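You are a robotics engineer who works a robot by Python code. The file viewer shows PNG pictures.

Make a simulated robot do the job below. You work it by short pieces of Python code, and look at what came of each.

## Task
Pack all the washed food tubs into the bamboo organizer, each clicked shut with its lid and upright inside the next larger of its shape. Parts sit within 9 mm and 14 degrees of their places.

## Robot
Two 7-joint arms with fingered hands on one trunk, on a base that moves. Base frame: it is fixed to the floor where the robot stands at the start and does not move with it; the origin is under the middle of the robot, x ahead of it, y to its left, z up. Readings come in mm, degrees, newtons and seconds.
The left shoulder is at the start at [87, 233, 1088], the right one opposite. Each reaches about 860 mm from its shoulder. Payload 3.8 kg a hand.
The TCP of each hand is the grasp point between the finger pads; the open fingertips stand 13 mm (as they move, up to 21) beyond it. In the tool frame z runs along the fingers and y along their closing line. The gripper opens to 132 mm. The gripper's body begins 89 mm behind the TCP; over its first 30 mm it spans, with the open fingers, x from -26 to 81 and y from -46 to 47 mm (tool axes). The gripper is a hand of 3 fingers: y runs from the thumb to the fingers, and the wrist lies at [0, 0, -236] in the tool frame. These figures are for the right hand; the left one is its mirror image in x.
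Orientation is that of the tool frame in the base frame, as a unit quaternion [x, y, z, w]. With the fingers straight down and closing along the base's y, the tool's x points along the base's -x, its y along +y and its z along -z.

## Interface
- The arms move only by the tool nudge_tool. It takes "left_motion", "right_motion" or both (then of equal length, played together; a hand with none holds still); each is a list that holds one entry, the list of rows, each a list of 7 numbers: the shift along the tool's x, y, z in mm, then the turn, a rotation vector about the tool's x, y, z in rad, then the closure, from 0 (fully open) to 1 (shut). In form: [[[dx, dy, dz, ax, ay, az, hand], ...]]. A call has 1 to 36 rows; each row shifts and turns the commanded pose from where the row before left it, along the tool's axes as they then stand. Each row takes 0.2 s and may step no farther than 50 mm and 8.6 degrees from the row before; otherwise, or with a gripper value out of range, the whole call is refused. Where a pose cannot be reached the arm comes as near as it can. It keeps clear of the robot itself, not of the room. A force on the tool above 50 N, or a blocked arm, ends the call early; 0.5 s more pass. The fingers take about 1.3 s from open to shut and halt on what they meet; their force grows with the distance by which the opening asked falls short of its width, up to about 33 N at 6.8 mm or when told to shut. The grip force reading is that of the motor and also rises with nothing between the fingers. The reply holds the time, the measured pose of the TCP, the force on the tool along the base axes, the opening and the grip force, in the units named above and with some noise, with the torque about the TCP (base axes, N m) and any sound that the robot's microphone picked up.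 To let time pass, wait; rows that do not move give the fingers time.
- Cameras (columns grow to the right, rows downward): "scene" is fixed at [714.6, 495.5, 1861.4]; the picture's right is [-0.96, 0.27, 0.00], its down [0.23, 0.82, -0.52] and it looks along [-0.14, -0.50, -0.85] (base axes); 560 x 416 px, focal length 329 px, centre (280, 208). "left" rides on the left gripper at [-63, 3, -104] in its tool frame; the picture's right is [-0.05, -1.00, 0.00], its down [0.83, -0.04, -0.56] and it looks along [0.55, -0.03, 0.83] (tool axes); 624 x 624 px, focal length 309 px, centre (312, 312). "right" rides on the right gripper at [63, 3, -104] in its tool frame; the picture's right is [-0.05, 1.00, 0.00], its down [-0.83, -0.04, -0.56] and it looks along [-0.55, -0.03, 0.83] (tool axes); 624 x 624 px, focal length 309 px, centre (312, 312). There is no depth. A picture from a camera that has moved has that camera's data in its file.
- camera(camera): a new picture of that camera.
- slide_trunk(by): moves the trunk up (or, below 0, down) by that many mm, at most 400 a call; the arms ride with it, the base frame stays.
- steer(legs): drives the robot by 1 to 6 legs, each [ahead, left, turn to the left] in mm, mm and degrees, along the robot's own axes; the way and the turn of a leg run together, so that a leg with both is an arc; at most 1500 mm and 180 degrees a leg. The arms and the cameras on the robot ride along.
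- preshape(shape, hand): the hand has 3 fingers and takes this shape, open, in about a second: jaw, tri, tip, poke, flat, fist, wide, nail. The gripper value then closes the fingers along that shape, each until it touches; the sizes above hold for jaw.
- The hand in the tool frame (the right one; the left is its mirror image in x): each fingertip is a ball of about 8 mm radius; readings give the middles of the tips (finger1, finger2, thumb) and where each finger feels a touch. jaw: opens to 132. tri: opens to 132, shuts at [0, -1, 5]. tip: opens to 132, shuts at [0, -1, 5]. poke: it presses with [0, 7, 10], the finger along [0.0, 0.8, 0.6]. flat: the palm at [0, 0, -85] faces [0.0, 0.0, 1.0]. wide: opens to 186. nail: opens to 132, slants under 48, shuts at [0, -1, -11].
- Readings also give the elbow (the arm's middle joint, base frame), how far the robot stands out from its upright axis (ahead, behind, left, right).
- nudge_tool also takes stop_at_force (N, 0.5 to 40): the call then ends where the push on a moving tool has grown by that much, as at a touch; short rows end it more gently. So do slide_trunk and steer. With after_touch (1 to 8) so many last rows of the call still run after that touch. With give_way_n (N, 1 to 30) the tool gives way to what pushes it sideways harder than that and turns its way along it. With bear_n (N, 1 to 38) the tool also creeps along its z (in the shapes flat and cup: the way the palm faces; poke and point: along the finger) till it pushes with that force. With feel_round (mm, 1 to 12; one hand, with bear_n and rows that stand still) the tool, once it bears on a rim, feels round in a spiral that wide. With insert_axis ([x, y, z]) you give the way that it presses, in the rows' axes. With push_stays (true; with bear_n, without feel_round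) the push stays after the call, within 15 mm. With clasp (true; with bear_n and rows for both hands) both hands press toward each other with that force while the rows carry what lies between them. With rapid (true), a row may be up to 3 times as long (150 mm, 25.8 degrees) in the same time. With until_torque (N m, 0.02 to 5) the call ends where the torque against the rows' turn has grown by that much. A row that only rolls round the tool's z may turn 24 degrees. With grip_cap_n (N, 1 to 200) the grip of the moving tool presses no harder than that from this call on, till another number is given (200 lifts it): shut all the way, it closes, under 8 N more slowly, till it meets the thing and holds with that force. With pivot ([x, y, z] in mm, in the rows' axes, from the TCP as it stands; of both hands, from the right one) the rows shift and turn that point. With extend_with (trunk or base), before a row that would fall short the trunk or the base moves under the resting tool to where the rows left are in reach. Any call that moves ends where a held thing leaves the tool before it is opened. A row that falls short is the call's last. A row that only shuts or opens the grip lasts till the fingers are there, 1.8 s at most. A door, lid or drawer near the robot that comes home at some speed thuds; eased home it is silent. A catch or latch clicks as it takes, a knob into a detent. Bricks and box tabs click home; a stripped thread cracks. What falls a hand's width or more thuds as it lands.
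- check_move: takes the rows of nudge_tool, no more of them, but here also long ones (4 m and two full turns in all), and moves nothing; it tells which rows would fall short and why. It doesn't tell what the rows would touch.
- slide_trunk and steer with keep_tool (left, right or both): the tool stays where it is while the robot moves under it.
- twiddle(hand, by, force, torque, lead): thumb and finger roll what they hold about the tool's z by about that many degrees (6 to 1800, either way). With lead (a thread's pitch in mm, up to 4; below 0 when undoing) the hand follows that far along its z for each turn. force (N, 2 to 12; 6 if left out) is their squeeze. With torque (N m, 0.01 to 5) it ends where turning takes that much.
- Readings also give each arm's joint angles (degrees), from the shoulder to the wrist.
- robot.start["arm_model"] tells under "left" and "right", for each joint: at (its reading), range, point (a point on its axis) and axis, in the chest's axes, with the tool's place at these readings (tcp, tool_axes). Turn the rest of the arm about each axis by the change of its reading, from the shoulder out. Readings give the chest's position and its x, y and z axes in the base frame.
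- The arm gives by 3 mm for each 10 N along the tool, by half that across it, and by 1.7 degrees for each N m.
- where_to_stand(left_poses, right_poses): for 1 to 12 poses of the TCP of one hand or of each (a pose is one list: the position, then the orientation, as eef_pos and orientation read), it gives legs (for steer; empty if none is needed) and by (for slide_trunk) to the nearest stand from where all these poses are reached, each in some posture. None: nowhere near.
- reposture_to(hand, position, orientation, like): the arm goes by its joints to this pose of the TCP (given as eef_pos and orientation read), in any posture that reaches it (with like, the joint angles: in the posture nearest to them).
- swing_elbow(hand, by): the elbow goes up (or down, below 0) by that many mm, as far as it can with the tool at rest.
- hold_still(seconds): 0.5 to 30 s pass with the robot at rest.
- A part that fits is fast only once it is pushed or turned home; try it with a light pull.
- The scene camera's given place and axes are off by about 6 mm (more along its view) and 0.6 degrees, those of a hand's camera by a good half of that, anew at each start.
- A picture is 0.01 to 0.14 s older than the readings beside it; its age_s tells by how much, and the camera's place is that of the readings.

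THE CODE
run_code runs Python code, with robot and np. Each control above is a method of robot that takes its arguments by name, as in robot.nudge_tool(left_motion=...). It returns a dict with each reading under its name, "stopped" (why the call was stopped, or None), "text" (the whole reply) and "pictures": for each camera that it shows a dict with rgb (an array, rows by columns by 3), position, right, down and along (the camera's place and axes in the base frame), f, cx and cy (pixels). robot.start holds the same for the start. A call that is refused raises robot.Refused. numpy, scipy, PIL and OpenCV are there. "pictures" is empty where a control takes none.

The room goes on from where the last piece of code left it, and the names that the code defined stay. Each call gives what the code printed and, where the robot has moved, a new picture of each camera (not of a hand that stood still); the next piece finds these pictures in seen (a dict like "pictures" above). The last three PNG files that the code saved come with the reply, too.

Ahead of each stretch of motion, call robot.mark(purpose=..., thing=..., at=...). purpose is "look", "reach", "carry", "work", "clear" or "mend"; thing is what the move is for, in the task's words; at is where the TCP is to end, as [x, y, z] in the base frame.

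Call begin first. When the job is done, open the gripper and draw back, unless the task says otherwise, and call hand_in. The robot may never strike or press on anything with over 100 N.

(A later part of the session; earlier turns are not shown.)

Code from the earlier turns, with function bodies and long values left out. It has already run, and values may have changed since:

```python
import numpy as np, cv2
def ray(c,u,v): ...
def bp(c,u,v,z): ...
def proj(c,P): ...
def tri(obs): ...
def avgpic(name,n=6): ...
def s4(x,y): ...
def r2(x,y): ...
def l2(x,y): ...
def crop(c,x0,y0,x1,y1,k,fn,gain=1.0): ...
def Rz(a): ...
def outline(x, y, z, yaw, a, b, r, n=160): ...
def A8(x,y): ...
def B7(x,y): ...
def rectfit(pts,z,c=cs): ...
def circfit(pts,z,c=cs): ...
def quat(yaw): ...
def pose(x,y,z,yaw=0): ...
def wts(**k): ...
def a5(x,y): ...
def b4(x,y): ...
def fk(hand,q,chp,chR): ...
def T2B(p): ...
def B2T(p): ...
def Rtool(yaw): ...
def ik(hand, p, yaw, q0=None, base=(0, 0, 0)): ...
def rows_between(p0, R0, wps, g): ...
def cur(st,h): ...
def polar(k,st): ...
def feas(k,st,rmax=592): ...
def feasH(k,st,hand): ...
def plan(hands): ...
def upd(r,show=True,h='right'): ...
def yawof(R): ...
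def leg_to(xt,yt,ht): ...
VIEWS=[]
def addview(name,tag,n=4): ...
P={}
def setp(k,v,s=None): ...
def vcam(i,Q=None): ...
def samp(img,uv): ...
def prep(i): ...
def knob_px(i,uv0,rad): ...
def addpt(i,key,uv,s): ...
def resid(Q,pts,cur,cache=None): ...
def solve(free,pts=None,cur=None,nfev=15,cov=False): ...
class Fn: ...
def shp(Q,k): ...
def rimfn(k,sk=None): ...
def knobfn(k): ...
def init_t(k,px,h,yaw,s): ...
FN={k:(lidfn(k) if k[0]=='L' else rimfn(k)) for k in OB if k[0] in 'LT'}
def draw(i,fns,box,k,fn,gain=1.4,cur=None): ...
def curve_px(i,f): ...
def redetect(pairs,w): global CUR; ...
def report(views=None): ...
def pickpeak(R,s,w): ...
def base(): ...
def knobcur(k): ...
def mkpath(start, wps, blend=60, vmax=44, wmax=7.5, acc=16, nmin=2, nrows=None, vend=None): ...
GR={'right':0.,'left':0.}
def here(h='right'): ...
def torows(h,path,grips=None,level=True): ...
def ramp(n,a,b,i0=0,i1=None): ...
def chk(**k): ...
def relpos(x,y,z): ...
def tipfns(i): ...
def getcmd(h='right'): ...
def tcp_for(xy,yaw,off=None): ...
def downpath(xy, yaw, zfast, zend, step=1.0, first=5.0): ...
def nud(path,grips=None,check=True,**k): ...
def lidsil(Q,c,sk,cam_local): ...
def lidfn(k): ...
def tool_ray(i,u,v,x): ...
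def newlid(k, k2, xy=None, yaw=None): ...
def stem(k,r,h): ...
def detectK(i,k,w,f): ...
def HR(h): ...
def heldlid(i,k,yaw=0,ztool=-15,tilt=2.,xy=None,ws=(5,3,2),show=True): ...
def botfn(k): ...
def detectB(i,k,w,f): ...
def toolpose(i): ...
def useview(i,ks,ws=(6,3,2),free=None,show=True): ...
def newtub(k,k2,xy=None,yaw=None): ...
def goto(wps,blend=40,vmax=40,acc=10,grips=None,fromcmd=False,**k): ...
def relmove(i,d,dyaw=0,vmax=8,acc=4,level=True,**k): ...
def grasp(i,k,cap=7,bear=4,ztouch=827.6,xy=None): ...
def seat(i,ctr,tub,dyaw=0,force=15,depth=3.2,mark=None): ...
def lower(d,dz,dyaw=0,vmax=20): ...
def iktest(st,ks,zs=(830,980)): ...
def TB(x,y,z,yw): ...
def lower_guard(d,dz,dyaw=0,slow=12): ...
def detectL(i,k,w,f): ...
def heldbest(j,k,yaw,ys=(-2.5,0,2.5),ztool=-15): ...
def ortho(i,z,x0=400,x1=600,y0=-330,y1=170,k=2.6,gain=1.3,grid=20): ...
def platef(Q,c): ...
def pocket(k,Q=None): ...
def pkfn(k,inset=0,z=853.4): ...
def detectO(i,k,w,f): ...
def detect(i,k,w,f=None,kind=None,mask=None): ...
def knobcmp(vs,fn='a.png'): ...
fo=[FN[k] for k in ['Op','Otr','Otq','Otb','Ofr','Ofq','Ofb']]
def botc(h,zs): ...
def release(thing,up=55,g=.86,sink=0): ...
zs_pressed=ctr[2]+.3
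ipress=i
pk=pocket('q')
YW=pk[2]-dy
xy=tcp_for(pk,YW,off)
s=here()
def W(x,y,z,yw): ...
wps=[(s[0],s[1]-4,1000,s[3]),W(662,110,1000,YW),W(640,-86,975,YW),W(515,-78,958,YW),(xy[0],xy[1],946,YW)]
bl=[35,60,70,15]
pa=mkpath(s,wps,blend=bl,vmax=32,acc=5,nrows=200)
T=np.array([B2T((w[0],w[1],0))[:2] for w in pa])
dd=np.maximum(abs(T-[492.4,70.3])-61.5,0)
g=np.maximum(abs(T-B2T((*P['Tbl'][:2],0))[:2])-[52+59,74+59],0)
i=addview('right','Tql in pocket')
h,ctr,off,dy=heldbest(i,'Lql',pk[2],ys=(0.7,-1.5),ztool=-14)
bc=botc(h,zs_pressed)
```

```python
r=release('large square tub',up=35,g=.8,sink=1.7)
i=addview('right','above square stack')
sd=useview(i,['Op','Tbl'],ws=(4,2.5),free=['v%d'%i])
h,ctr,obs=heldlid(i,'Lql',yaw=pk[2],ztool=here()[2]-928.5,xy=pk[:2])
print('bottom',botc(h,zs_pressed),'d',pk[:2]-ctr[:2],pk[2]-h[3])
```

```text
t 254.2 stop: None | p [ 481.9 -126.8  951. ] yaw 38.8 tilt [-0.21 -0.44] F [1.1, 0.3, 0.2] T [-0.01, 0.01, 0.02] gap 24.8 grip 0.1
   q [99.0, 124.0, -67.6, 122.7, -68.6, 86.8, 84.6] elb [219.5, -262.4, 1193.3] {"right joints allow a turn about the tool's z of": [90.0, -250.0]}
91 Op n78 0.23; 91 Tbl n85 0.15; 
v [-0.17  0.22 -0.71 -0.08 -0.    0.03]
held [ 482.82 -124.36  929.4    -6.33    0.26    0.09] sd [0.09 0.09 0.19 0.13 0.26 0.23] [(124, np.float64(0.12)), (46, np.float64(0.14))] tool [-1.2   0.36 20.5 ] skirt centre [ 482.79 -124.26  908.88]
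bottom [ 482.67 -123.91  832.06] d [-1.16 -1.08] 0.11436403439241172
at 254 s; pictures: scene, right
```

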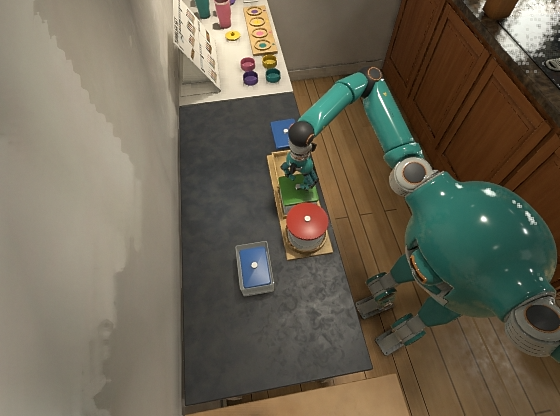

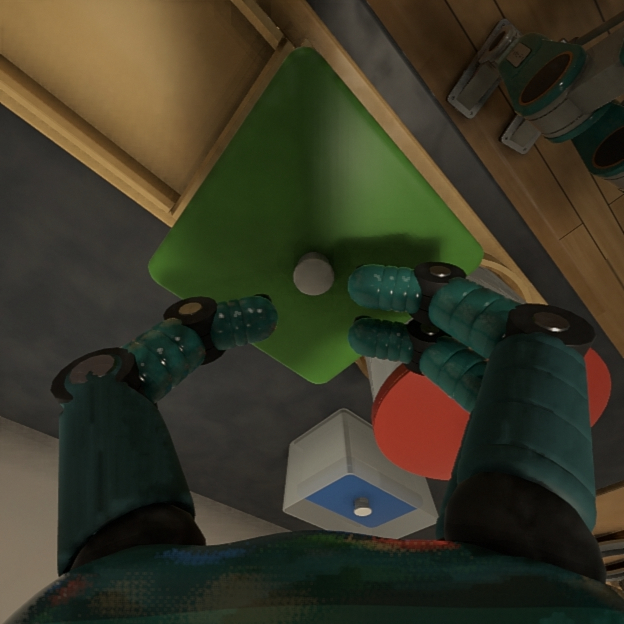

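```python
YW=5.;xy=tcp_for(P['Lbl'],YW)
robot.mark(purpose='reach',thing='large oblong lid',at=[float(xy[0]),float(xy[1]),828.])
r=goto([(462,-250,948,27),(xy[0],xy[1],905,YW),(xy[0],xy[1],848,YW)],blend=[60,40],vmax=46,acc=12,grips=.78)
i=addview('right','hover Lbl')
sd=useview(i,['Lbl','Kbl'],ws=(6,3,2),free=['v%d'%i,'Lbl','SLbl'])
print(i,P['Lbl'],P['SLbl'],sd)
draw(i,[FN[k] for k in ['Lbl','Kbl','Op','Otb']],(0,0,624,624),2,'a.png')
```

```text
t 257.2 stop: None | p [ 422.7 -473.6  846.2] yaw 5.3 tilt [-0.13  0.22] F [0.4, 0.8, -0.6] T [-0.01, -0.02, 0.02] gap 27.6 grip 0.1
   q [97.7, 122.1, -113.1, 62.1, -52.0, 69.3, 44.2] elb [226.5, -273.2, 1170.3] {"right joints allow a turn about the tool's z of": [130.0, -220.0]}
   rows 13 aim [ 422.97 -474.03  848.      5.  ] tips [[12.5, 21.9, -11.4], [-12.5, 22.4, -10.9], [-0.4, -22.8, -11.6]]
92 Lbl n121 0.20; 92 Kbl n48 0.22; 
v [-0.49  0.46 -0.31 -0.01 -0.02  0.01]
92 [ 422.95 -473.73   -4.94] [55.1  76.81  9.27] {'v92': array([0.16, 0.15, 0.16, 0.06, 0.05, 0.05]), 'Lbl': array([0.03, 0.03, 0.03]), 'SLbl': array([0.04, 0.05, 0.23])}
at 257 s; pictures: scene, right, a.png
```

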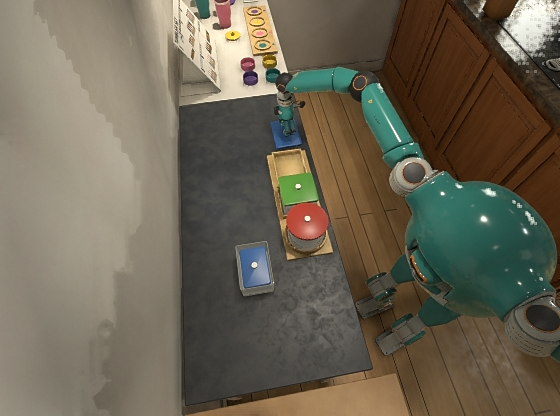

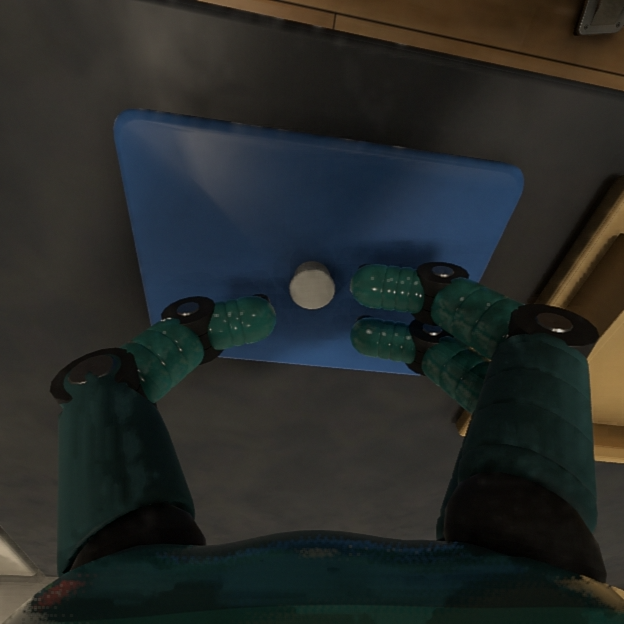

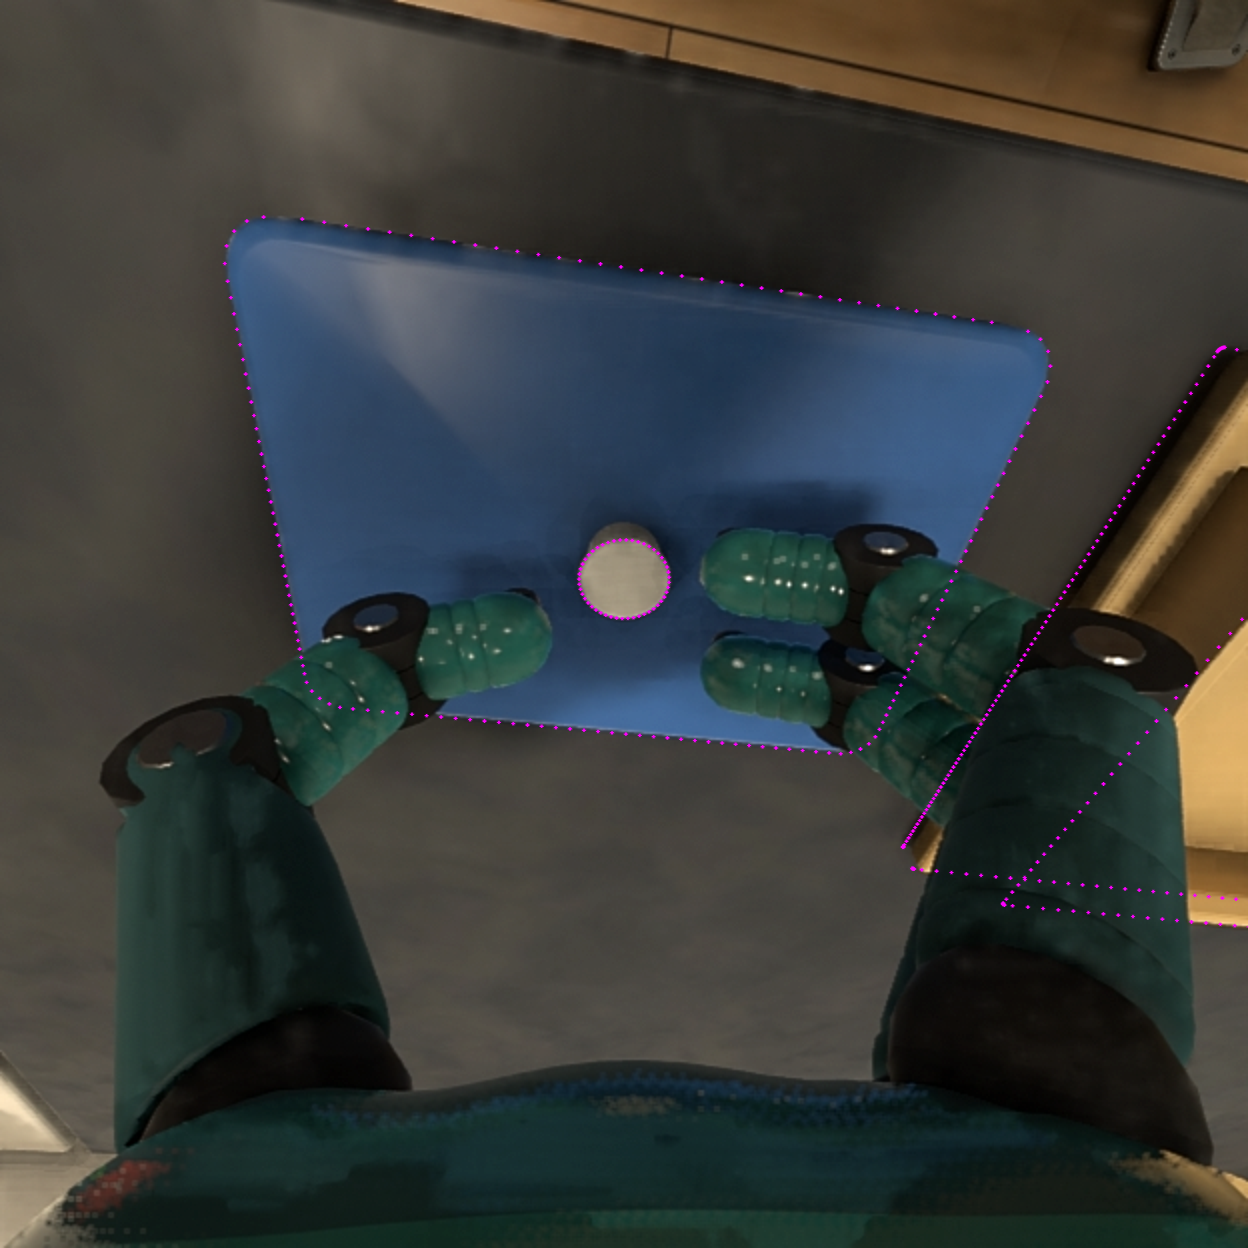

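```python
j,off,dy=grasp(i,'Lbl',cap=8)
h,ctr,off,dy=heldbest(j,'Lbl',P['Lbl'][2]);print(j,off,dy)
draw(j,[FN['hl'],FN['hk']],(40,80,584,462),2,'a.png')
```

```text
t 258.3 stop: None | p [ 424.7 -473.5  830.3] yaw 5.3 tilt [-0.13  0.22] F [-0.6, -0.5, -0.9] T [-0.02, 0.02, 0.02] gap 27.6 grip 0.0
   q [97.1, 120.9, -115.8, 62.5, -49.8, 66.4, 43.7] elb [227.4, -274.0, 1166.7] {"right joints allow a turn about the tool's z of": [130.0, -220.0]}
t 260.8 stop: None | p [ 424.4 -472.7  826.8] yaw 5.3 tilt [-0.13  0.22] F [0.9, 0.5, 5.3] T [-0.01, 0.04, -0.02] gap 8.4 grip 8.1
   q [96.8, 120.5, -116.5, 62.4, -48.9, 65.7, 43.3] elb [230.4, -276.7, 1168.3] {'left_mean force': [-0.01, -0.04, 0.1], 'right_mean force': [0.22, 0.03, 2.27], 'right_touch': [[10.7, 10.0, -8.0], [-6.8, 5.0, -12.6], [1.4, -11.1, -10.0]], "right joints allow a turn about the tool's z of": [130.0, -220.0]}
   tips [[12.7, 12.2, -11.7], [-11.6, 6.1, -12.0], [-0.6, -14.4, -12.7]]
held [ 422.13 -472.75  840.87   -4.79    0.2     0.16] sd [0.08 0.11 0.12 0.11 0.14 0.16] [(118, np.float64(0.21)), (17, np.float64(0.13))] tool [  1.9    0.02 -14.43] skirt centre [ 422.08 -472.67  820.36]
held [ 422.14 -472.73  840.87   -4.79    0.19    0.16] sd [0.08 0.11 0.12 0.11 0.14 0.16] [(118, np.float64(0.2)), (17, np.float64(0.14))] tool [  1.9    0.03 -14.43] skirt centre [ 422.08 -472.67  820.36]
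93 [1.91 0.02 6.09] -10.06512631934864
at 261 s; pictures: scene, right, a.png
```

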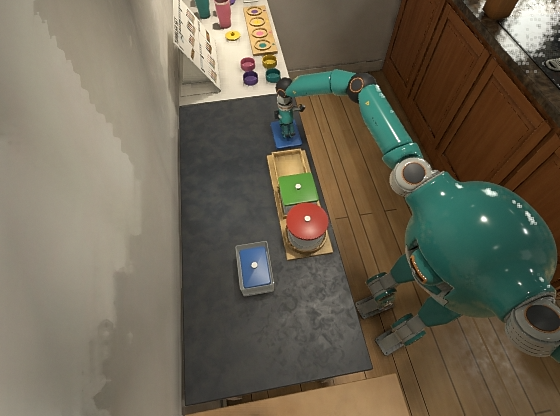

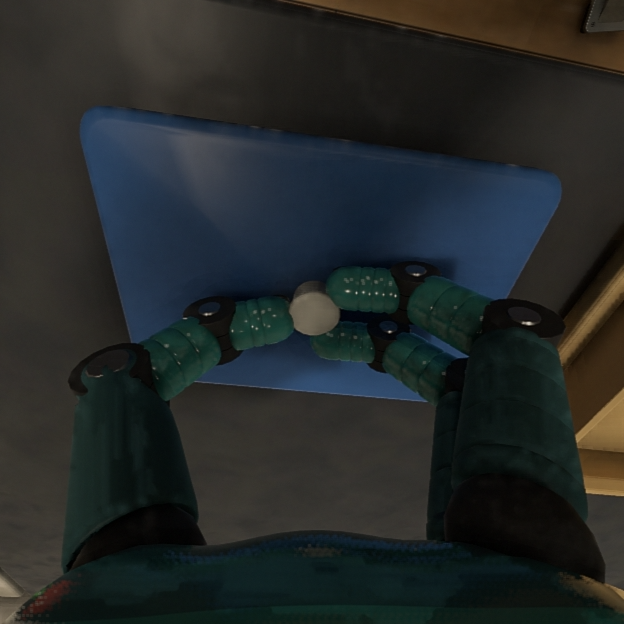

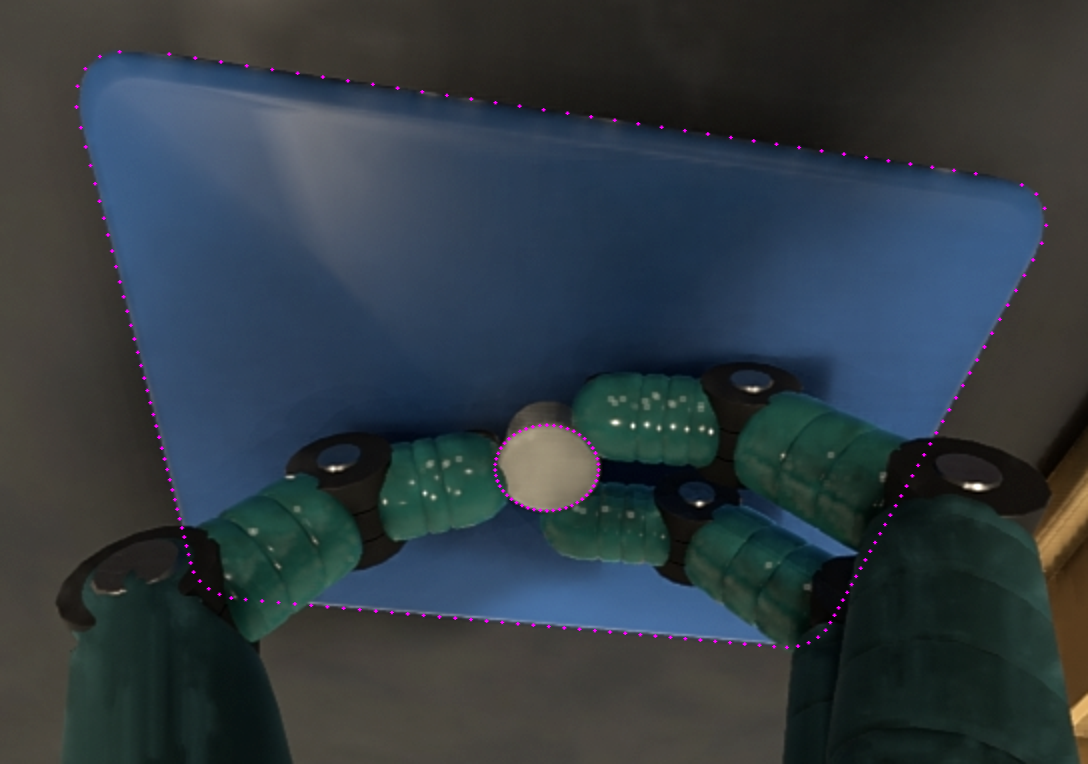

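```python
YW=P['Tbl'][2]-dy;xy=tcp_for(P['Tbl'],YW,off);s=here()
robot.mark(purpose='carry',thing='large oblong lid',at=[float(xy[0]),float(xy[1]),901.])
wps=[(s[0],s[1],892,s[3]),W(660,-220,928,YW),(xy[0],xy[1],934,YW),(xy[0],xy[1],917,YW)];bl=[32,110,20]
def gaps(wps,bl,half):
    pa=mkpath(here(),wps,blend=bl,vmax=32,acc=5,nrows=200);T=np.array([B2T((w[0],w[1],0))[:2] for w in pa])
    dd=np.maximum(abs(T-[492.4,70.3])-half,0);g=np.maximum(abs(T-[493.5,-71.5])-np.array(half)-61.5,0)
    print('gap round',(np.hypot(*dd.T)-68.3).min(),'gap square',np.hypot(*g.T).min())
gaps(wps,bl,[56,78])
r=goto(wps,blend=bl,vmax=42,acc=7,fromcmd=True)
i=addview('right','Lbl over Tbl')
sd=useview(i,['Bbl','Op'],ws=(4,2),free=['v%d'%i]);
h,ctr,off,dy=heldbest(i,'Lbl',YW+dy,ys=(0,-1.5),ztool=-14)
print('d',P['Tbl'][[0,1,3]]-ctr,P['Tbl'][2]-h[3])
draw(i,[FN[k] for k in ['hl','hk','Tbl','Bbl','Op']],(0,0,624,624),2,'a.png')
```

```text
gap round 56.72353129851858 gap square 30.224135550125524
cmd dz 1.935627395249412
t 266.1 stop: None | p [700.5  98.6 917.1] yaw 3.8 tilt [ 0.24 -0.34] F [0.0, 0.9, -0.1] T [0.0, -0.03, 0.0] gap 7.3 grip 7.4
   q [115.6, 65.7, -79.1, 79.1, -80.2, 91.1, 134.2] elb [478.9, -99.2, 1142.0] {'right_touch': [[7.5, 9.2, -10.5], [-7.2, 4.0, -12.1], [1.1, -8.9, -12.0]], "right joints allow a turn about the tool's z of": [40.0, -300.0]}
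   rows 24 aim [700.22  99.27 918.94   3.68] tips [[12.0, 12.9, -11.1], [-12.5, 5.4, -11.7], [-0.6, -14.4, -12.7]]
94 Bbl n35 0.09; 
v [ 0.14 -0.93 -0.54  0.05  0.01  0.  ]
held [698.86 100.31 930.36  -6.36  -0.01  -1.18] sd [0.09 0.09 0.14 0.13 0.15 0.18] [(119, np.float64(0.35)), (15, np.float64(0.28))] tool [  1.51   0.66 -13.46] skirt centre [699.28 100.3  909.84]
d [ -0.97  -1.13 -11.45] -0.0332370921363907
at 266 s; pictures: scene, right, a.png
```

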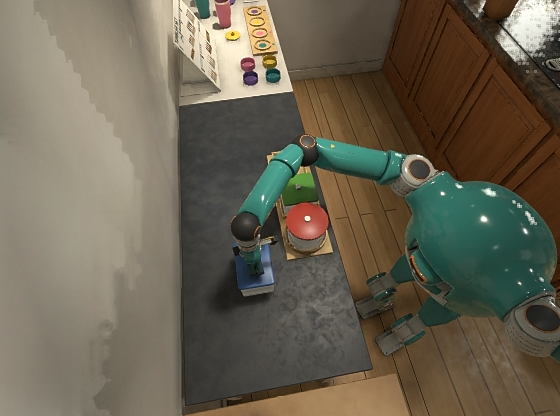

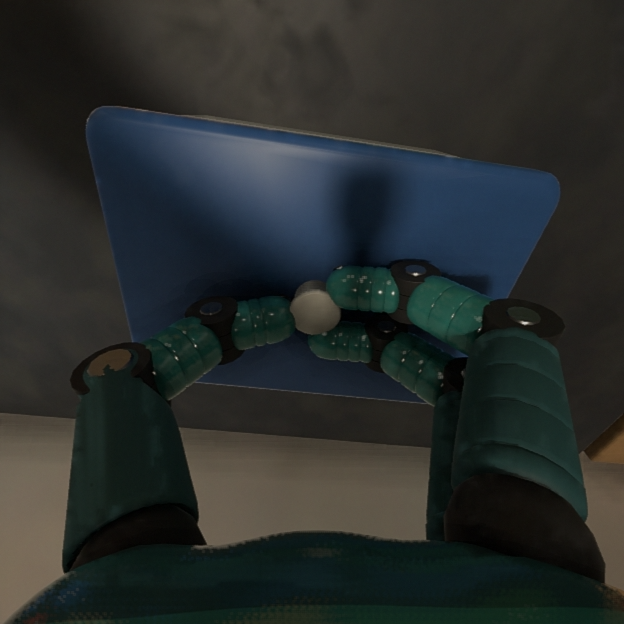

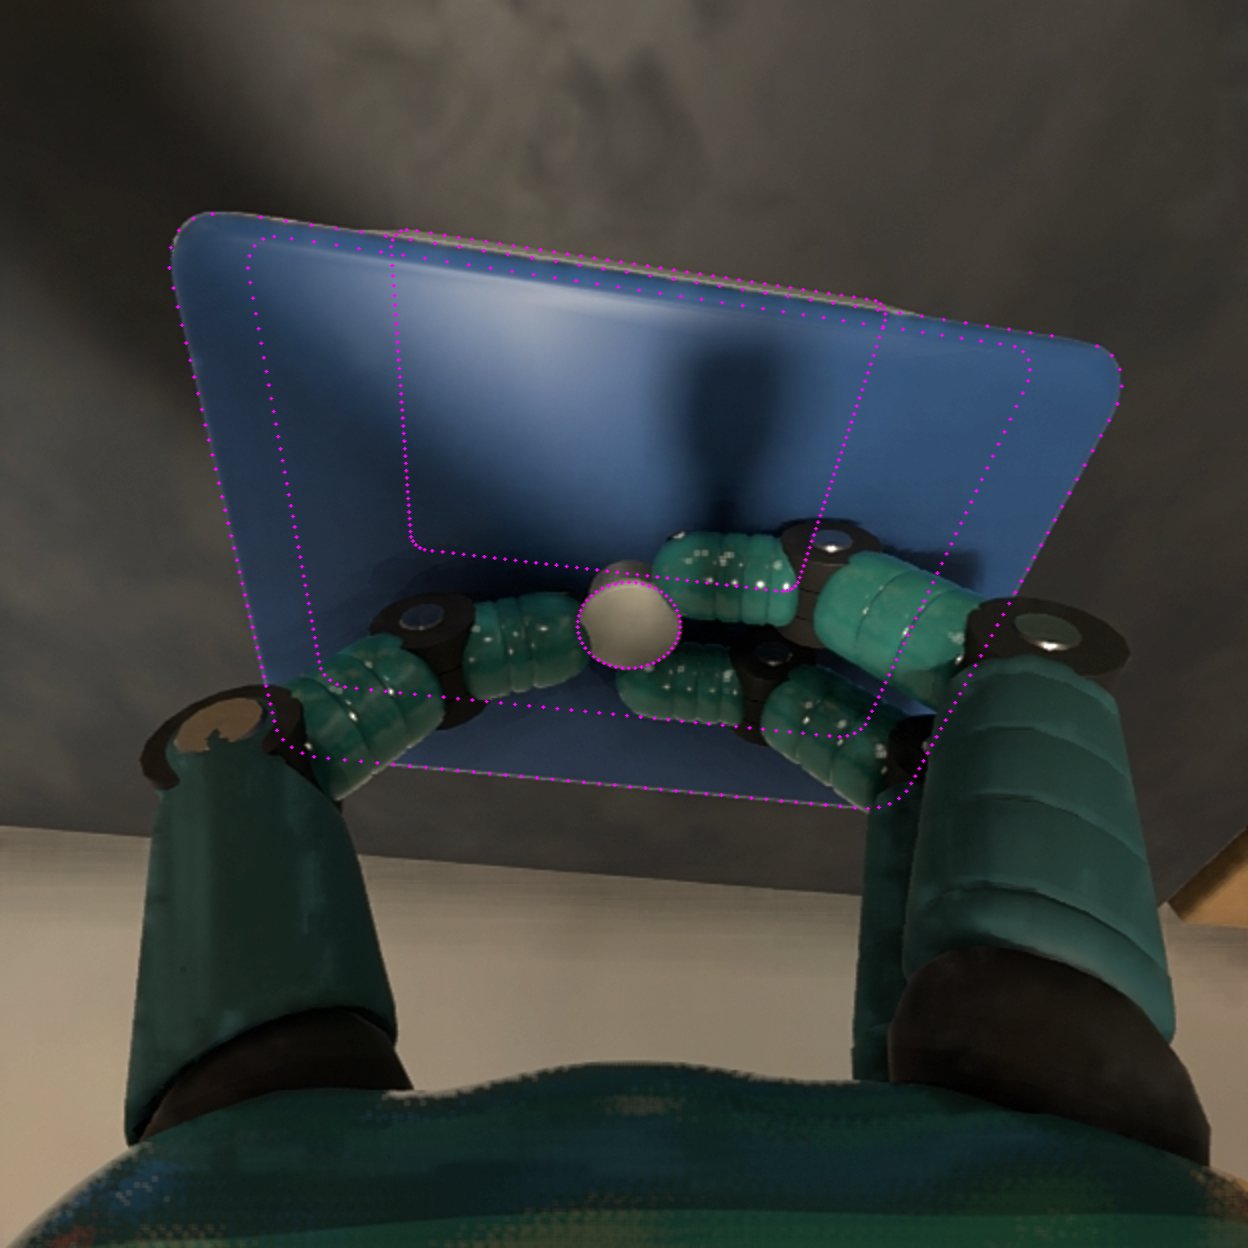

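```python
r=seat(i,ctr,'Tbl',dyaw=P['Tbl'][2]-h[3],force=20,mark='large oblong lid')
i=addview('right','Lbl pressed')
sd=useview(i,['Bbl'],ws=(4,2),free=['v%d'%i])
h,ctr,off,dy=heldbest(i,'Lbl',P['Tbl'][2],ys=(0,-1.5))
print('d',P['Tbl'][[0,1,3]]-ctr,off,dy)
```

```text
t 267.1 stop: None | p [699.6  98.6 902.7] yaw 3.8 tilt [ 0.24 -0.22] F [-1.0, -0.6, -0.4] T [0.01, 0.02, -0.04] gap 6.6 grip 7.6
   q [114.2, 65.8, -79.3, 79.8, -80.9, 89.6, 134.3] elb [477.9, -106.7, 1136.7] {'right_touch': [[8.0, 8.9, -9.8], [-6.5, 4.2, -11.1], [1.4, -9.3, -11.7]], "right joints allow a turn about the tool's z of": [40.0, -300.0]}
t 268.3 stop: None | p [698.8  98.1 898.3] yaw 3.8 tilt [0.57 0.13] F [-0.7, -1.7, 17.1] T [0.03, 0.09, 0.03] gap 8.7 grip 8.4
   q [113.5, 65.8, -79.2, 80.0, -81.2, 88.8, 134.4] elb [479.1, -104.1, 1134.9] {'left_mean force': [-0.42, 0.09, 0.01], 'right_mean force': [-0.63, -0.93, 12.25], 'right_touch': [[9.7, 10.2, -5.5], [-8.9, 4.0, -9.1], [1.6, -12.4, -9.0]], "right joints allow a turn about the tool's z of": [40.0, -300.0], 'heard': 'snap'}
   tips [[11.7, 12.8, -11.7], [-11.6, 5.1, -11.4], [0.2, -15.1, -13.3]]
95 Bbl n35 0.08; 
v [-0.07  0.47  0.27 -0.02 -0.   -0.  ]
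held [699.24 101.09 914.4   -6.33   0.32   0.53] sd [0.09 0.12 0.13 0.13 0.15 0.17] [(117, np.float64(0.31)), (17, np.float64(0.28))] tool [  1.12  -0.22 -14.66] skirt centre [699.04 101.21 893.89]
d [-0.73 -2.04  4.5 ] [ 1.52 -0.12  5.86] -10.118928708516789
at 268 s; pictures: scene, right
```

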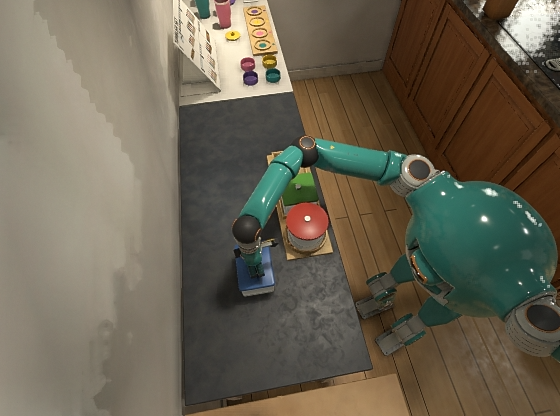

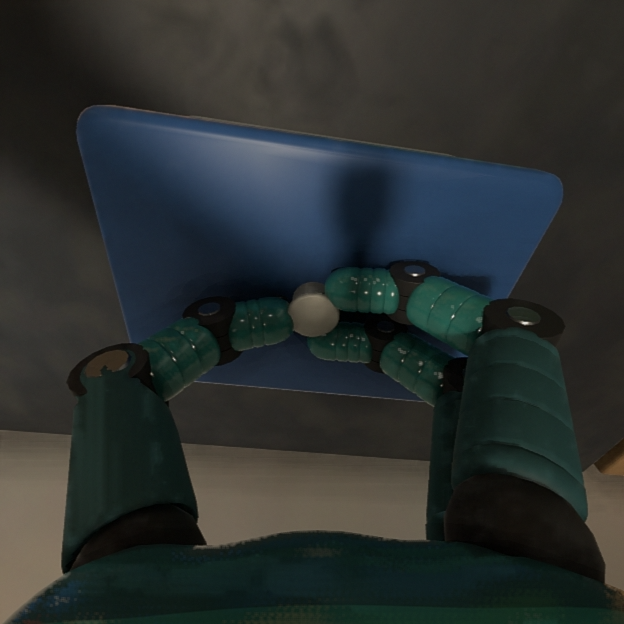

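```python
zs_pressed=ctr[2]-.2;s=here();ipress=i
pk=pocket('b')
robot.mark(purpose='carry',thing='large oblong tub',at=[float(pk[0]),float(pk[1]),912.])
r=goto([(s[0],s[1],s[2]+13,s[3])],vmax=8,acc=3,fromcmd=True,grip_cap_n=10)
i=addview('right','Tbl lifted')
h,ctr,off,dy=heldbest(i,'Lbl',P['Tbl'][2],ys=(0.5,-1.5),ztool=-13.5)
print(ctr[2]-zs_pressed,off,dy)
knobcmp([94,ipress,i])
```

```text
cmd dz 9.595528011180704
t 269.8 stop: None | p [698.7  99.2 910.8] yaw 3.4 tilt [-0.34 -0.24] F [0.6, 0.2, -3.1] T [0.0, 0.01, 0.0] gap 5.5 grip 10.1
   q [114.8, 65.5, -78.8, 78.8, -80.3, 91.2, 134.2] elb [481.1, -104.0, 1140.9] {'right_touch': [[8.4, 9.0, -10.4], [-5.8, 2.4, -13.1], [1.8, -8.6, -12.6]], "right joints allow a turn about the tool's z of": [40.0, -300.0]}
   rows 6 aim [698.8   98.1  920.9    3.78] tips [[12.4, 13.6, -9.4], [-11.6, 5.1, -11.4], [-0.1, -14.0, -11.9]]
held [698.95 100.4  923.32  -8.61  -1.29  -0.65] sd [0.09 0.12 0.14 0.12 0.16 0.17] [(118, np.float64(0.2)), (11, np.float64(0.32))] tool [  1.64   1.12 -12.71] skirt centre [699.18  99.94 902.81]
9.120870137163365 [1.31 0.72 7.8 ] -12.052199294506536
at 270 s; pictures: scene, right, a.png
```

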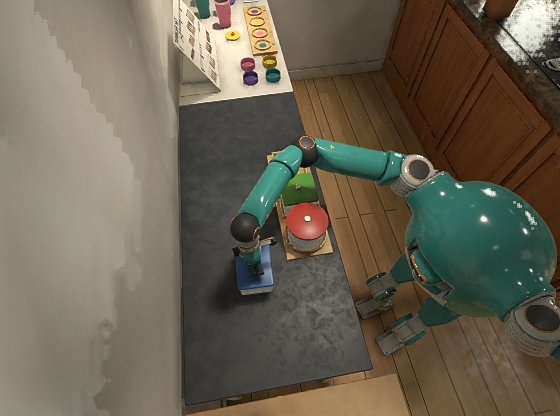

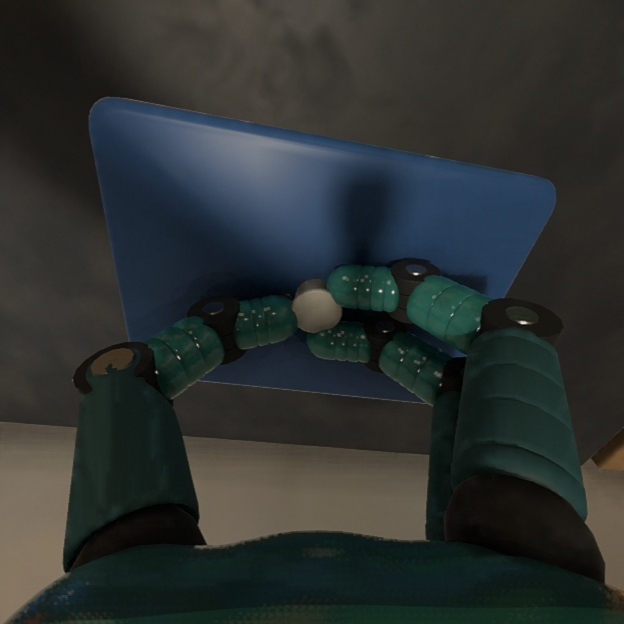

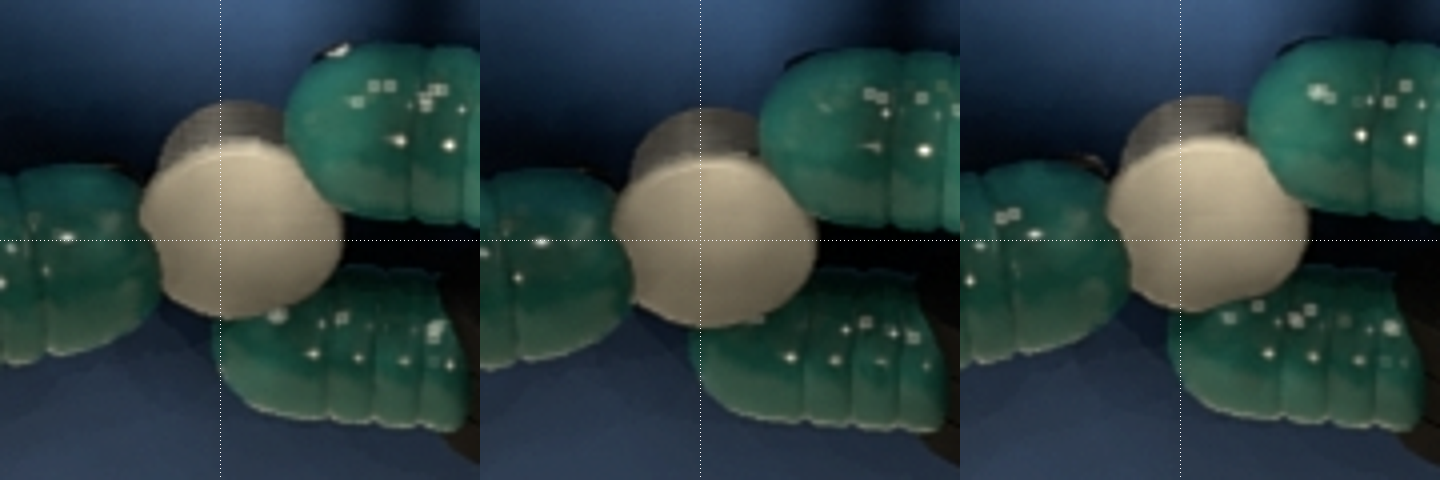

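```python
i0=i
r=upd(robot.hold_still(seconds=2));print(r['right_fingertips'])
i=addview('right','Tbl lifted 2')
h,ctr,off,dy=heldbest(i,'Lbl',h[3],ys=(1.1,),ztool=-12.7)
print(ctr[2]-zs_pressed,off,dy)
knobcmp([i0,i])
```

```text
t 271.8 stop: None | p [698.8  99.  910.6] yaw 3.4 tilt [-0.34 -0.24] F [-0.2, 0.5, -3.1] T [-0.02, -0.02, -0.01] gap 5.4 grip 10.5
   q [114.8, 65.5, -78.8, 78.8, -80.3, 91.1, 134.2] elb [481.1, -104.0, 1140.9] {'left_mean force': [-0.05, 0.07, -0.11], 'right_mean force': [0.17, 0.03, -3.09], 'right_touch': [[7.8, 9.2, -10.6], [-6.2, 2.7, -13.6], [2.4, -8.0, -13.1]]}
[[12.4, 13.6, -9.4], [-11.9, 5.1, -11.1], [-0.1, -14.0, -11.9]]
held [699.02 100.3  923.17  -8.49  -1.41  -0.41] sd [0.08 0.1  0.14 0.12 0.15 0.17] [(118, np.float64(0.21)), (11, np.float64(0.27))] tool [  1.57   1.11 -12.76] skirt centre [699.17  99.8  902.65]
8.966871097202556 [1.32 0.68 7.75] -11.924967343920622
at 272 s; pictures: scene, a.png
```

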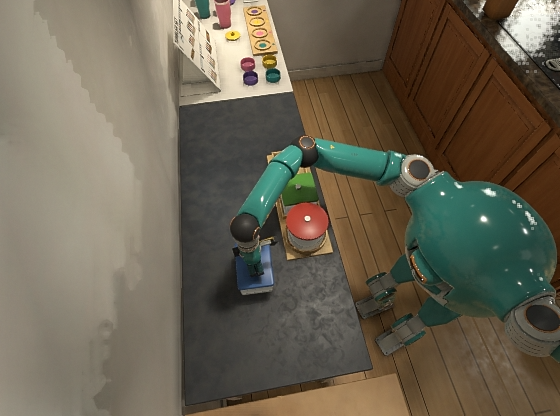

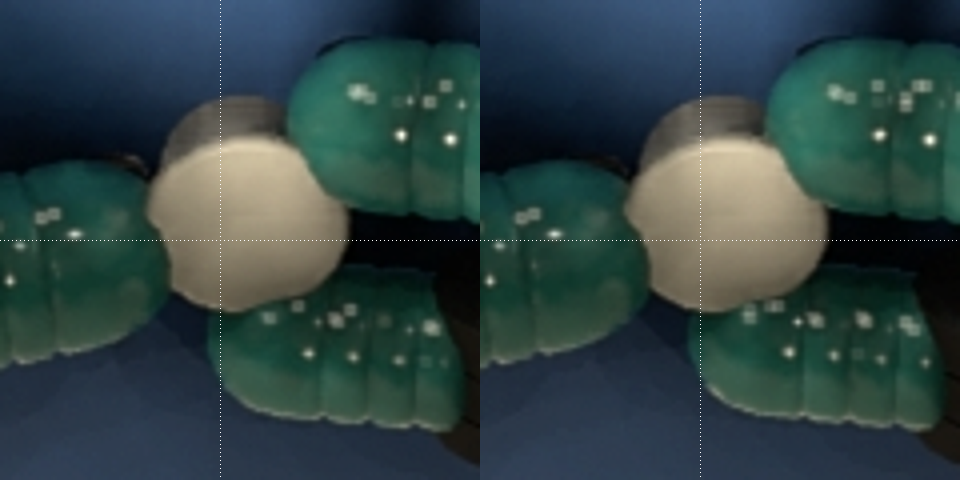

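```python
YW=pk[2]-dy;xy=tcp_for(pk,YW,off);s=here()
wps=[W(682,120,924,s[3]),W(664,-244,954,YW),W(520,-229,950,YW),(xy[0],xy[1],942,YW)];bl=[30,95,15]
gaps(wps,bl,[56,78])
pa=mkpath(s,wps,blend=bl,vmax=32,acc=5,nrows=200);T=np.array([B2T((w[0],w[1],0))[:2] for w in pa]);print('lowest over organizer',(pa[T[:,0]<572+54,2]-81).min())
r=goto(wps,blend=bl,vmax=28,acc=4)
i=addview('right','Tbl over pocket')
sd=useview(i,['Op'],ws=(4,2.5),free=['v%d'%i])
h,ctr,off,dy=heldbest(i,'Lbl',pk[2],ys=(1.1,-.5),ztool=-12.7)
bc=botc(h,zs_pressed);print('bottom',bc,'d',pk[:2]-bc[:2],pk[:2]-ctr[:2],pk[2]-h[3])
draw(i,fo+[FN[k] for k in ['hl']],(0,0,624,624),2,'a.png')
```

```text
gap round 58.82998231192951 gap square 13.391242546071567
lowest over organizer 861.0
t 277.5 stop: None | p [ 469.6 -277.5  943.7] yaw 5.7 tilt [ 0.25 -0.33] F [-0.1, -0.5, -3.1] T [0.0, 0.01, 0.01] gap 5.4 grip 10.1
   q [103.1, 132.5, -83.2, 104.0, -70.8, 85.6, 88.0] elb [172.0, -265.6, 1190.8] {'right_touch': [[7.9, 8.6, -9.4], [-8.0, 2.1, -11.3], [0.3, -8.7, -11.8]], "right joints allow a turn about the tool's z of": [80.0, -260.0]}
   rows 27 aim [ 466.61 -276.4   942.      5.7 ] tips [[12.1, 12.6, -10.9], [-11.9, 5.1, -11.1], [0.1, -15.0, -12.1]]
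98 Op n70 0.18; 
v [-0.14 -0.33 -0.36  0.02  0.02 -0.04]
held [ 468.31 -277.    956.6    -6.68   -0.62    0.04] sd [0.18 0.63 0.49 0.15 0.41 0.46] [(98, np.float64(0.2))] tool [  1.75  -0.63 -12.29] skirt centre [ 468.29 -277.22  936.08]
bottom [ 468.24 -278.02  863.  ] d [-3.01  2.16] [-3.06  1.37] 0.4570901513661241
at 278 s; pictures: scene, right, a.png
```

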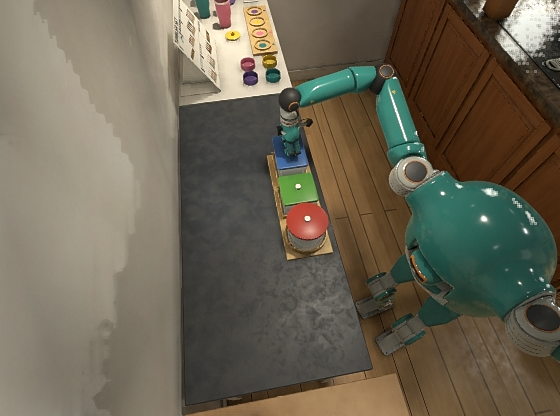

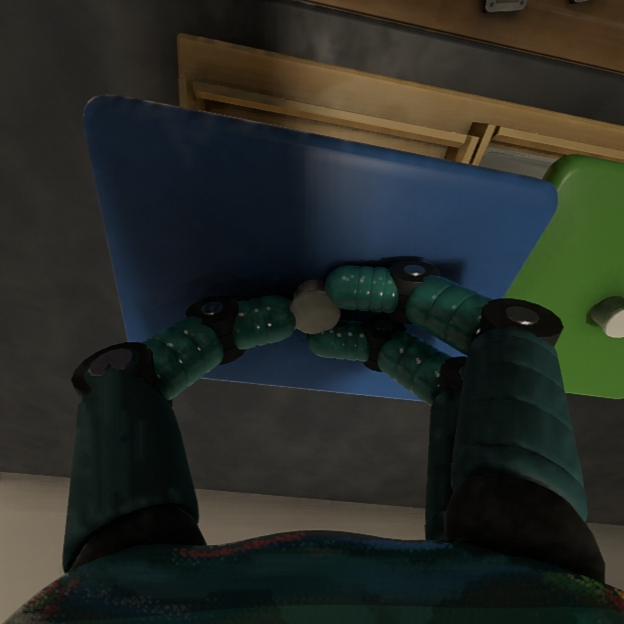

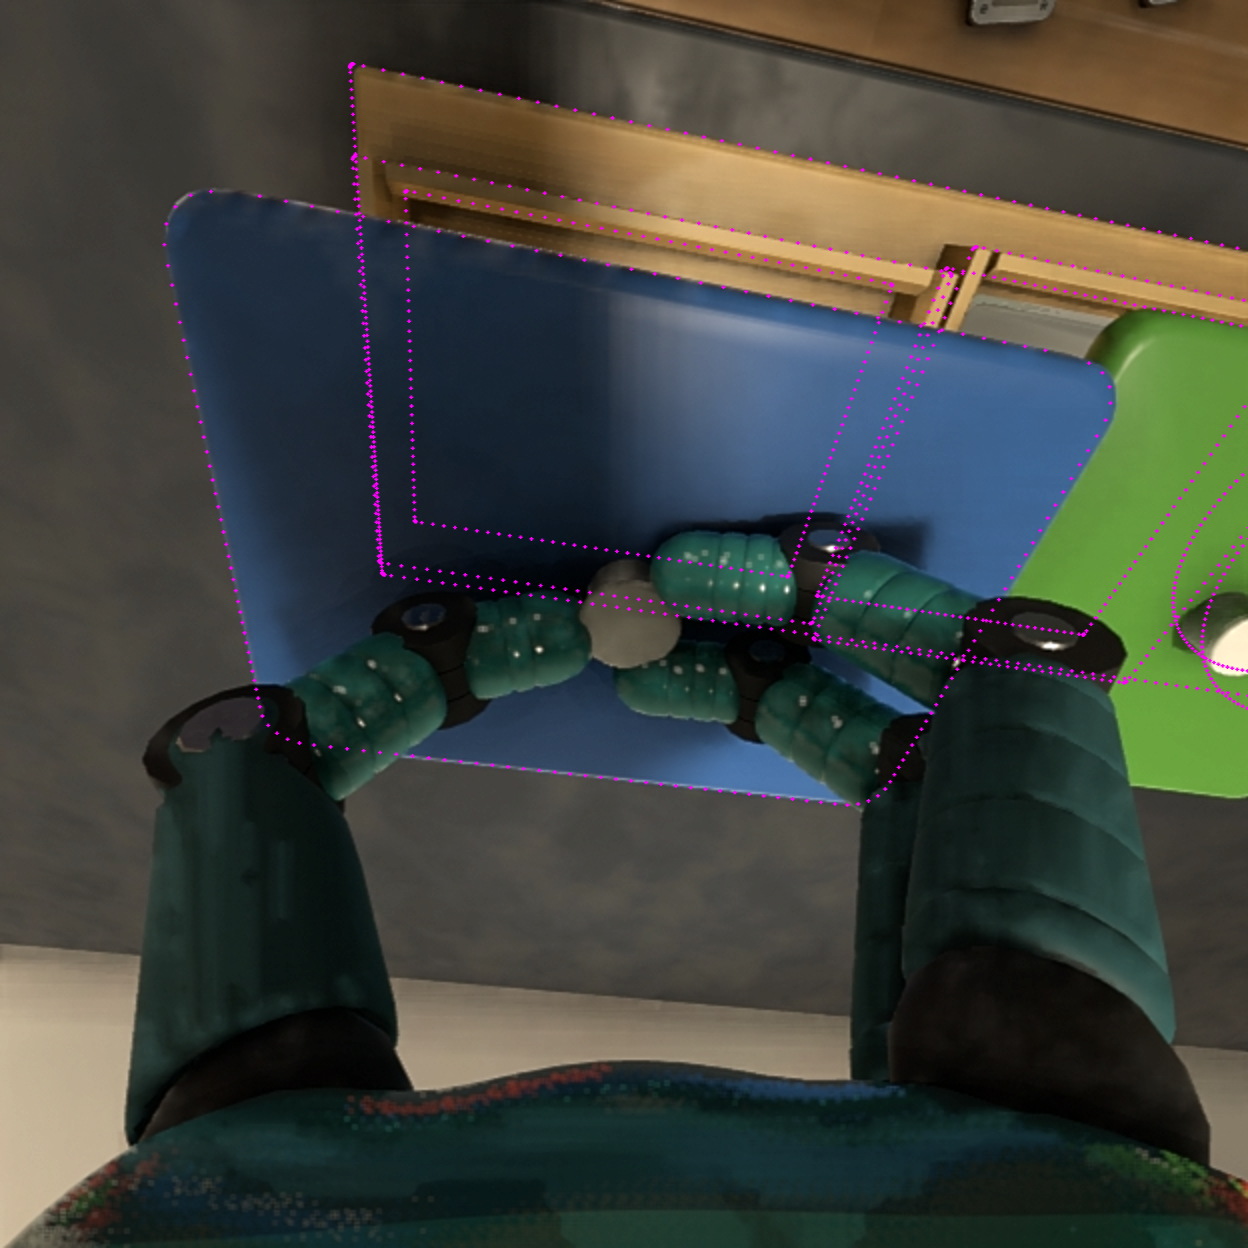

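```python
s=here();dz=831.3-bc[2]-2
zs=-np.array([2.5,6,11,16,21,26,29.5,32,-dz]);w=np.clip((np.arange(len(zs))+1)/2,0,1)
pa=np.c_[s[0]+w*-3.,s[1]+w*1.2,s[2]+zs,s[3]+w*.45];print(zs)
r=upd(robot.nudge_tool(right_motion=[torows('right',pa,level=False)],stop_at_force=3))
i=addview('right','Tbl in pocket')
sd=useview(i,['Op'],ws=(4,2.5),free=['v%d'%i])
h,ctr,off,dy=heldbest(i,'Lbl',pk[2],ys=(1.1,-.5),ztool=-12.7)
bc=botc(h,zs_pressed);print('bottom',bc,'d',pk[:2]-bc[:2],pk[:2]-ctr[:2],pk[2]-h[3])
```

```text
[ -2.5  -6.  -11.  -16.  -21.  -26.  -29.5 -32.  -33.7]
t 280.1 stop: stopped in row 9 (right hand): the force on the tool changed by as much as was asked; the commanded pose now lies on the row's line, as far along as the tool got | p [ 466.5 -277.1  911.9] yaw 6.2 tilt [ 0.13 -0.34] F [0.0, 0.0, -2.1] T [0.01, -0.07, 0.02] gap 5.4 grip 9.9
   q [101.1, 132.6, -87.3, 106.0, -71.4, 79.5, 87.5] elb [167.5, -268.6, 1192.4] {'right_touch': [[8.3, 7.9, -8.8], [-6.3, 2.6, -12.0], [1.0, -9.4, -11.0]], "right joints allow a turn about the tool's z of": [90.0, -260.0], 'stopped in row 9 (right hand)': "the force on the tool changed by as much as was asked; the commanded pose now lies on the row's line, as far along as the tool got"}
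99 Op n60 0.09; 
v [-0.62  0.55  0.19 -0.02 -0.01 -0.03]
held [ 465.08 -276.06  924.89   -6.42   -0.07    0.11] sd [0.12 0.08 0.13 0.15 0.13 0.2 ] [(110, np.float64(0.32)), (16, np.float64(0.21))] tool [  1.48   0.59 -13.23] skirt centre [ 465.04 -276.09  904.37]
bottom [ 464.9  -276.18  831.28] d [0.33 0.32] [0.19 0.23] 0.1975251282967525
at 280 s; pictures: scene, right
```

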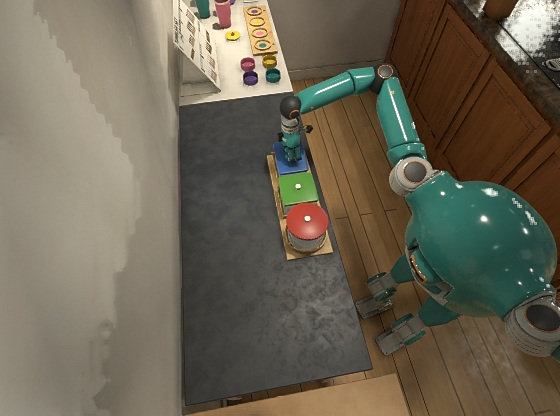

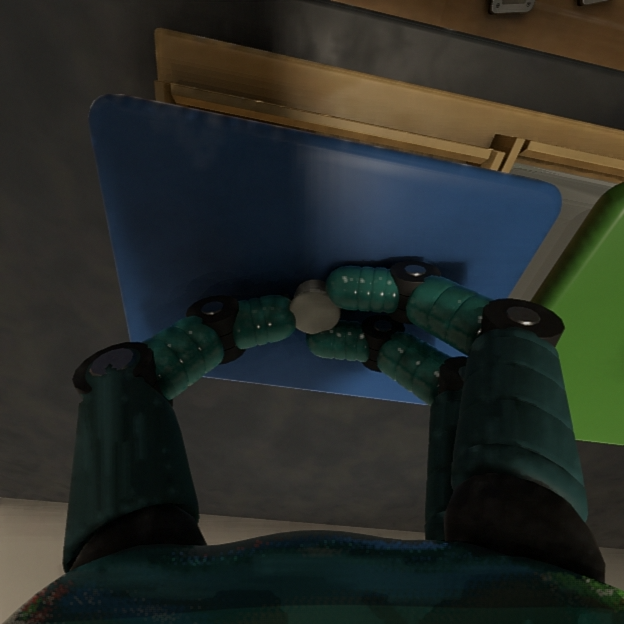

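```python
s=here();end=(395.,-250.,1075.,s[3]-6)
pa=mkpath(s,[(s[0],s[1],1010,s[3]),end],blend=50,vmax=30,acc=6);n=len(pa)
g=np.r_[[.8,.8],np.linspace(.75,0,n-3),0]
rows=[[0,0,1.2,0,0,0,1.],[0,0,0,0,0,0,.8],[0,0,0,0,0,0,.8]]+torows('right',pa,g)
chk(right_motion=[rows])
robot.mark(purpose='clear',thing='large oblong tub',at=list(end[:3]))
r=upd(robot.nudge_tool(right_motion=[rows]));GR['right']=0.
i=addview('right','final');js=addview('scene','final')
sd=useview(i,['Op'],ws=(4,2.5),free=['v%d'%i])
fl=[]
for k,l,zk in [('r','Lrl',947.9),('q','Lql',929.2),('b','Lbl',924.9)]:
    pk=pocket(k);h,ctr,obs=heldlid(i,l,yaw=pk[2] if k!='r' else 0,ztool=here()[2]-zk,xy=pk[:2],tilt=1.5);fl+=[FN['hl']]
    print(l,'off',np.round(ctr[:2]-pk[:2],1),'yaw',round(h[3]-pk[2],1) if k!='r' else '-','knob z',round(h[2],1))
draw(i,fl+[FN['Op']],(0,0,624,624),2,'a.png')
crop(VIEWS[js],160,80,400,416,4,'b.png',1.2)
```

```text
t 284.1 stop: None | p [ 395.1 -249.  1074.8] yaw 0.5 tilt [-0.12  0.11] F [-0.1, -0.5, -0.8] T [-0.02, 0.0, 0.01] gap 130.8 grip 0.0
   q [104.7, 142.0, -61.9, 106.5, -62.0, 108.2, 95.6] elb [115.1, -251.5, 1204.6] {"right joints allow a turn about the tool's z of": [80.0, -270.0]}
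100 Op n128 0.31; 
v [-0.26 -0.49 -0.28  0.04 -0.01 -0.04]
held [497.81  17.7  948.25   0.     0.63  -0.09] sd [0.72 1.19 1.1  0.   0.77 0.57] [(33, np.float64(0.07)), (44, np.float64(0.17))] tool [-106.44  265.52  125.92] skirt centre [497.84  17.92 927.73]
Lrl off [0.7 1.3] yaw - knob z 948.3
held [ 483.94 -123.64  927.72   -6.28    0.41   -1.13] sd [0.46 0.41 0.82 0.46 0.71 0.47] [(125, np.float64(0.22)), (48, np.float64(0.11))] tool [-91.42 124.27 146.28] skirt centre [ 484.35 -123.5   907.2 ]
Lql off [2.7 1.9] yaw -0.1 knob z 927.7
held [ 464.85 -275.8   925.06   -6.34    0.13    0.06] sd [0.4  0.2  0.72 0.37 0.45 0.5 ] [(160, np.float64(0.23)), (48, np.float64(0.25))] tool [-71.03 -27.71 148.76] skirt centre [ 464.83 -275.75  904.54]
Lbl off [-0.4  0.1] yaw -0.1 knob z 925.1
at 284 s; pictures: scene, right, a.png, b.png
```

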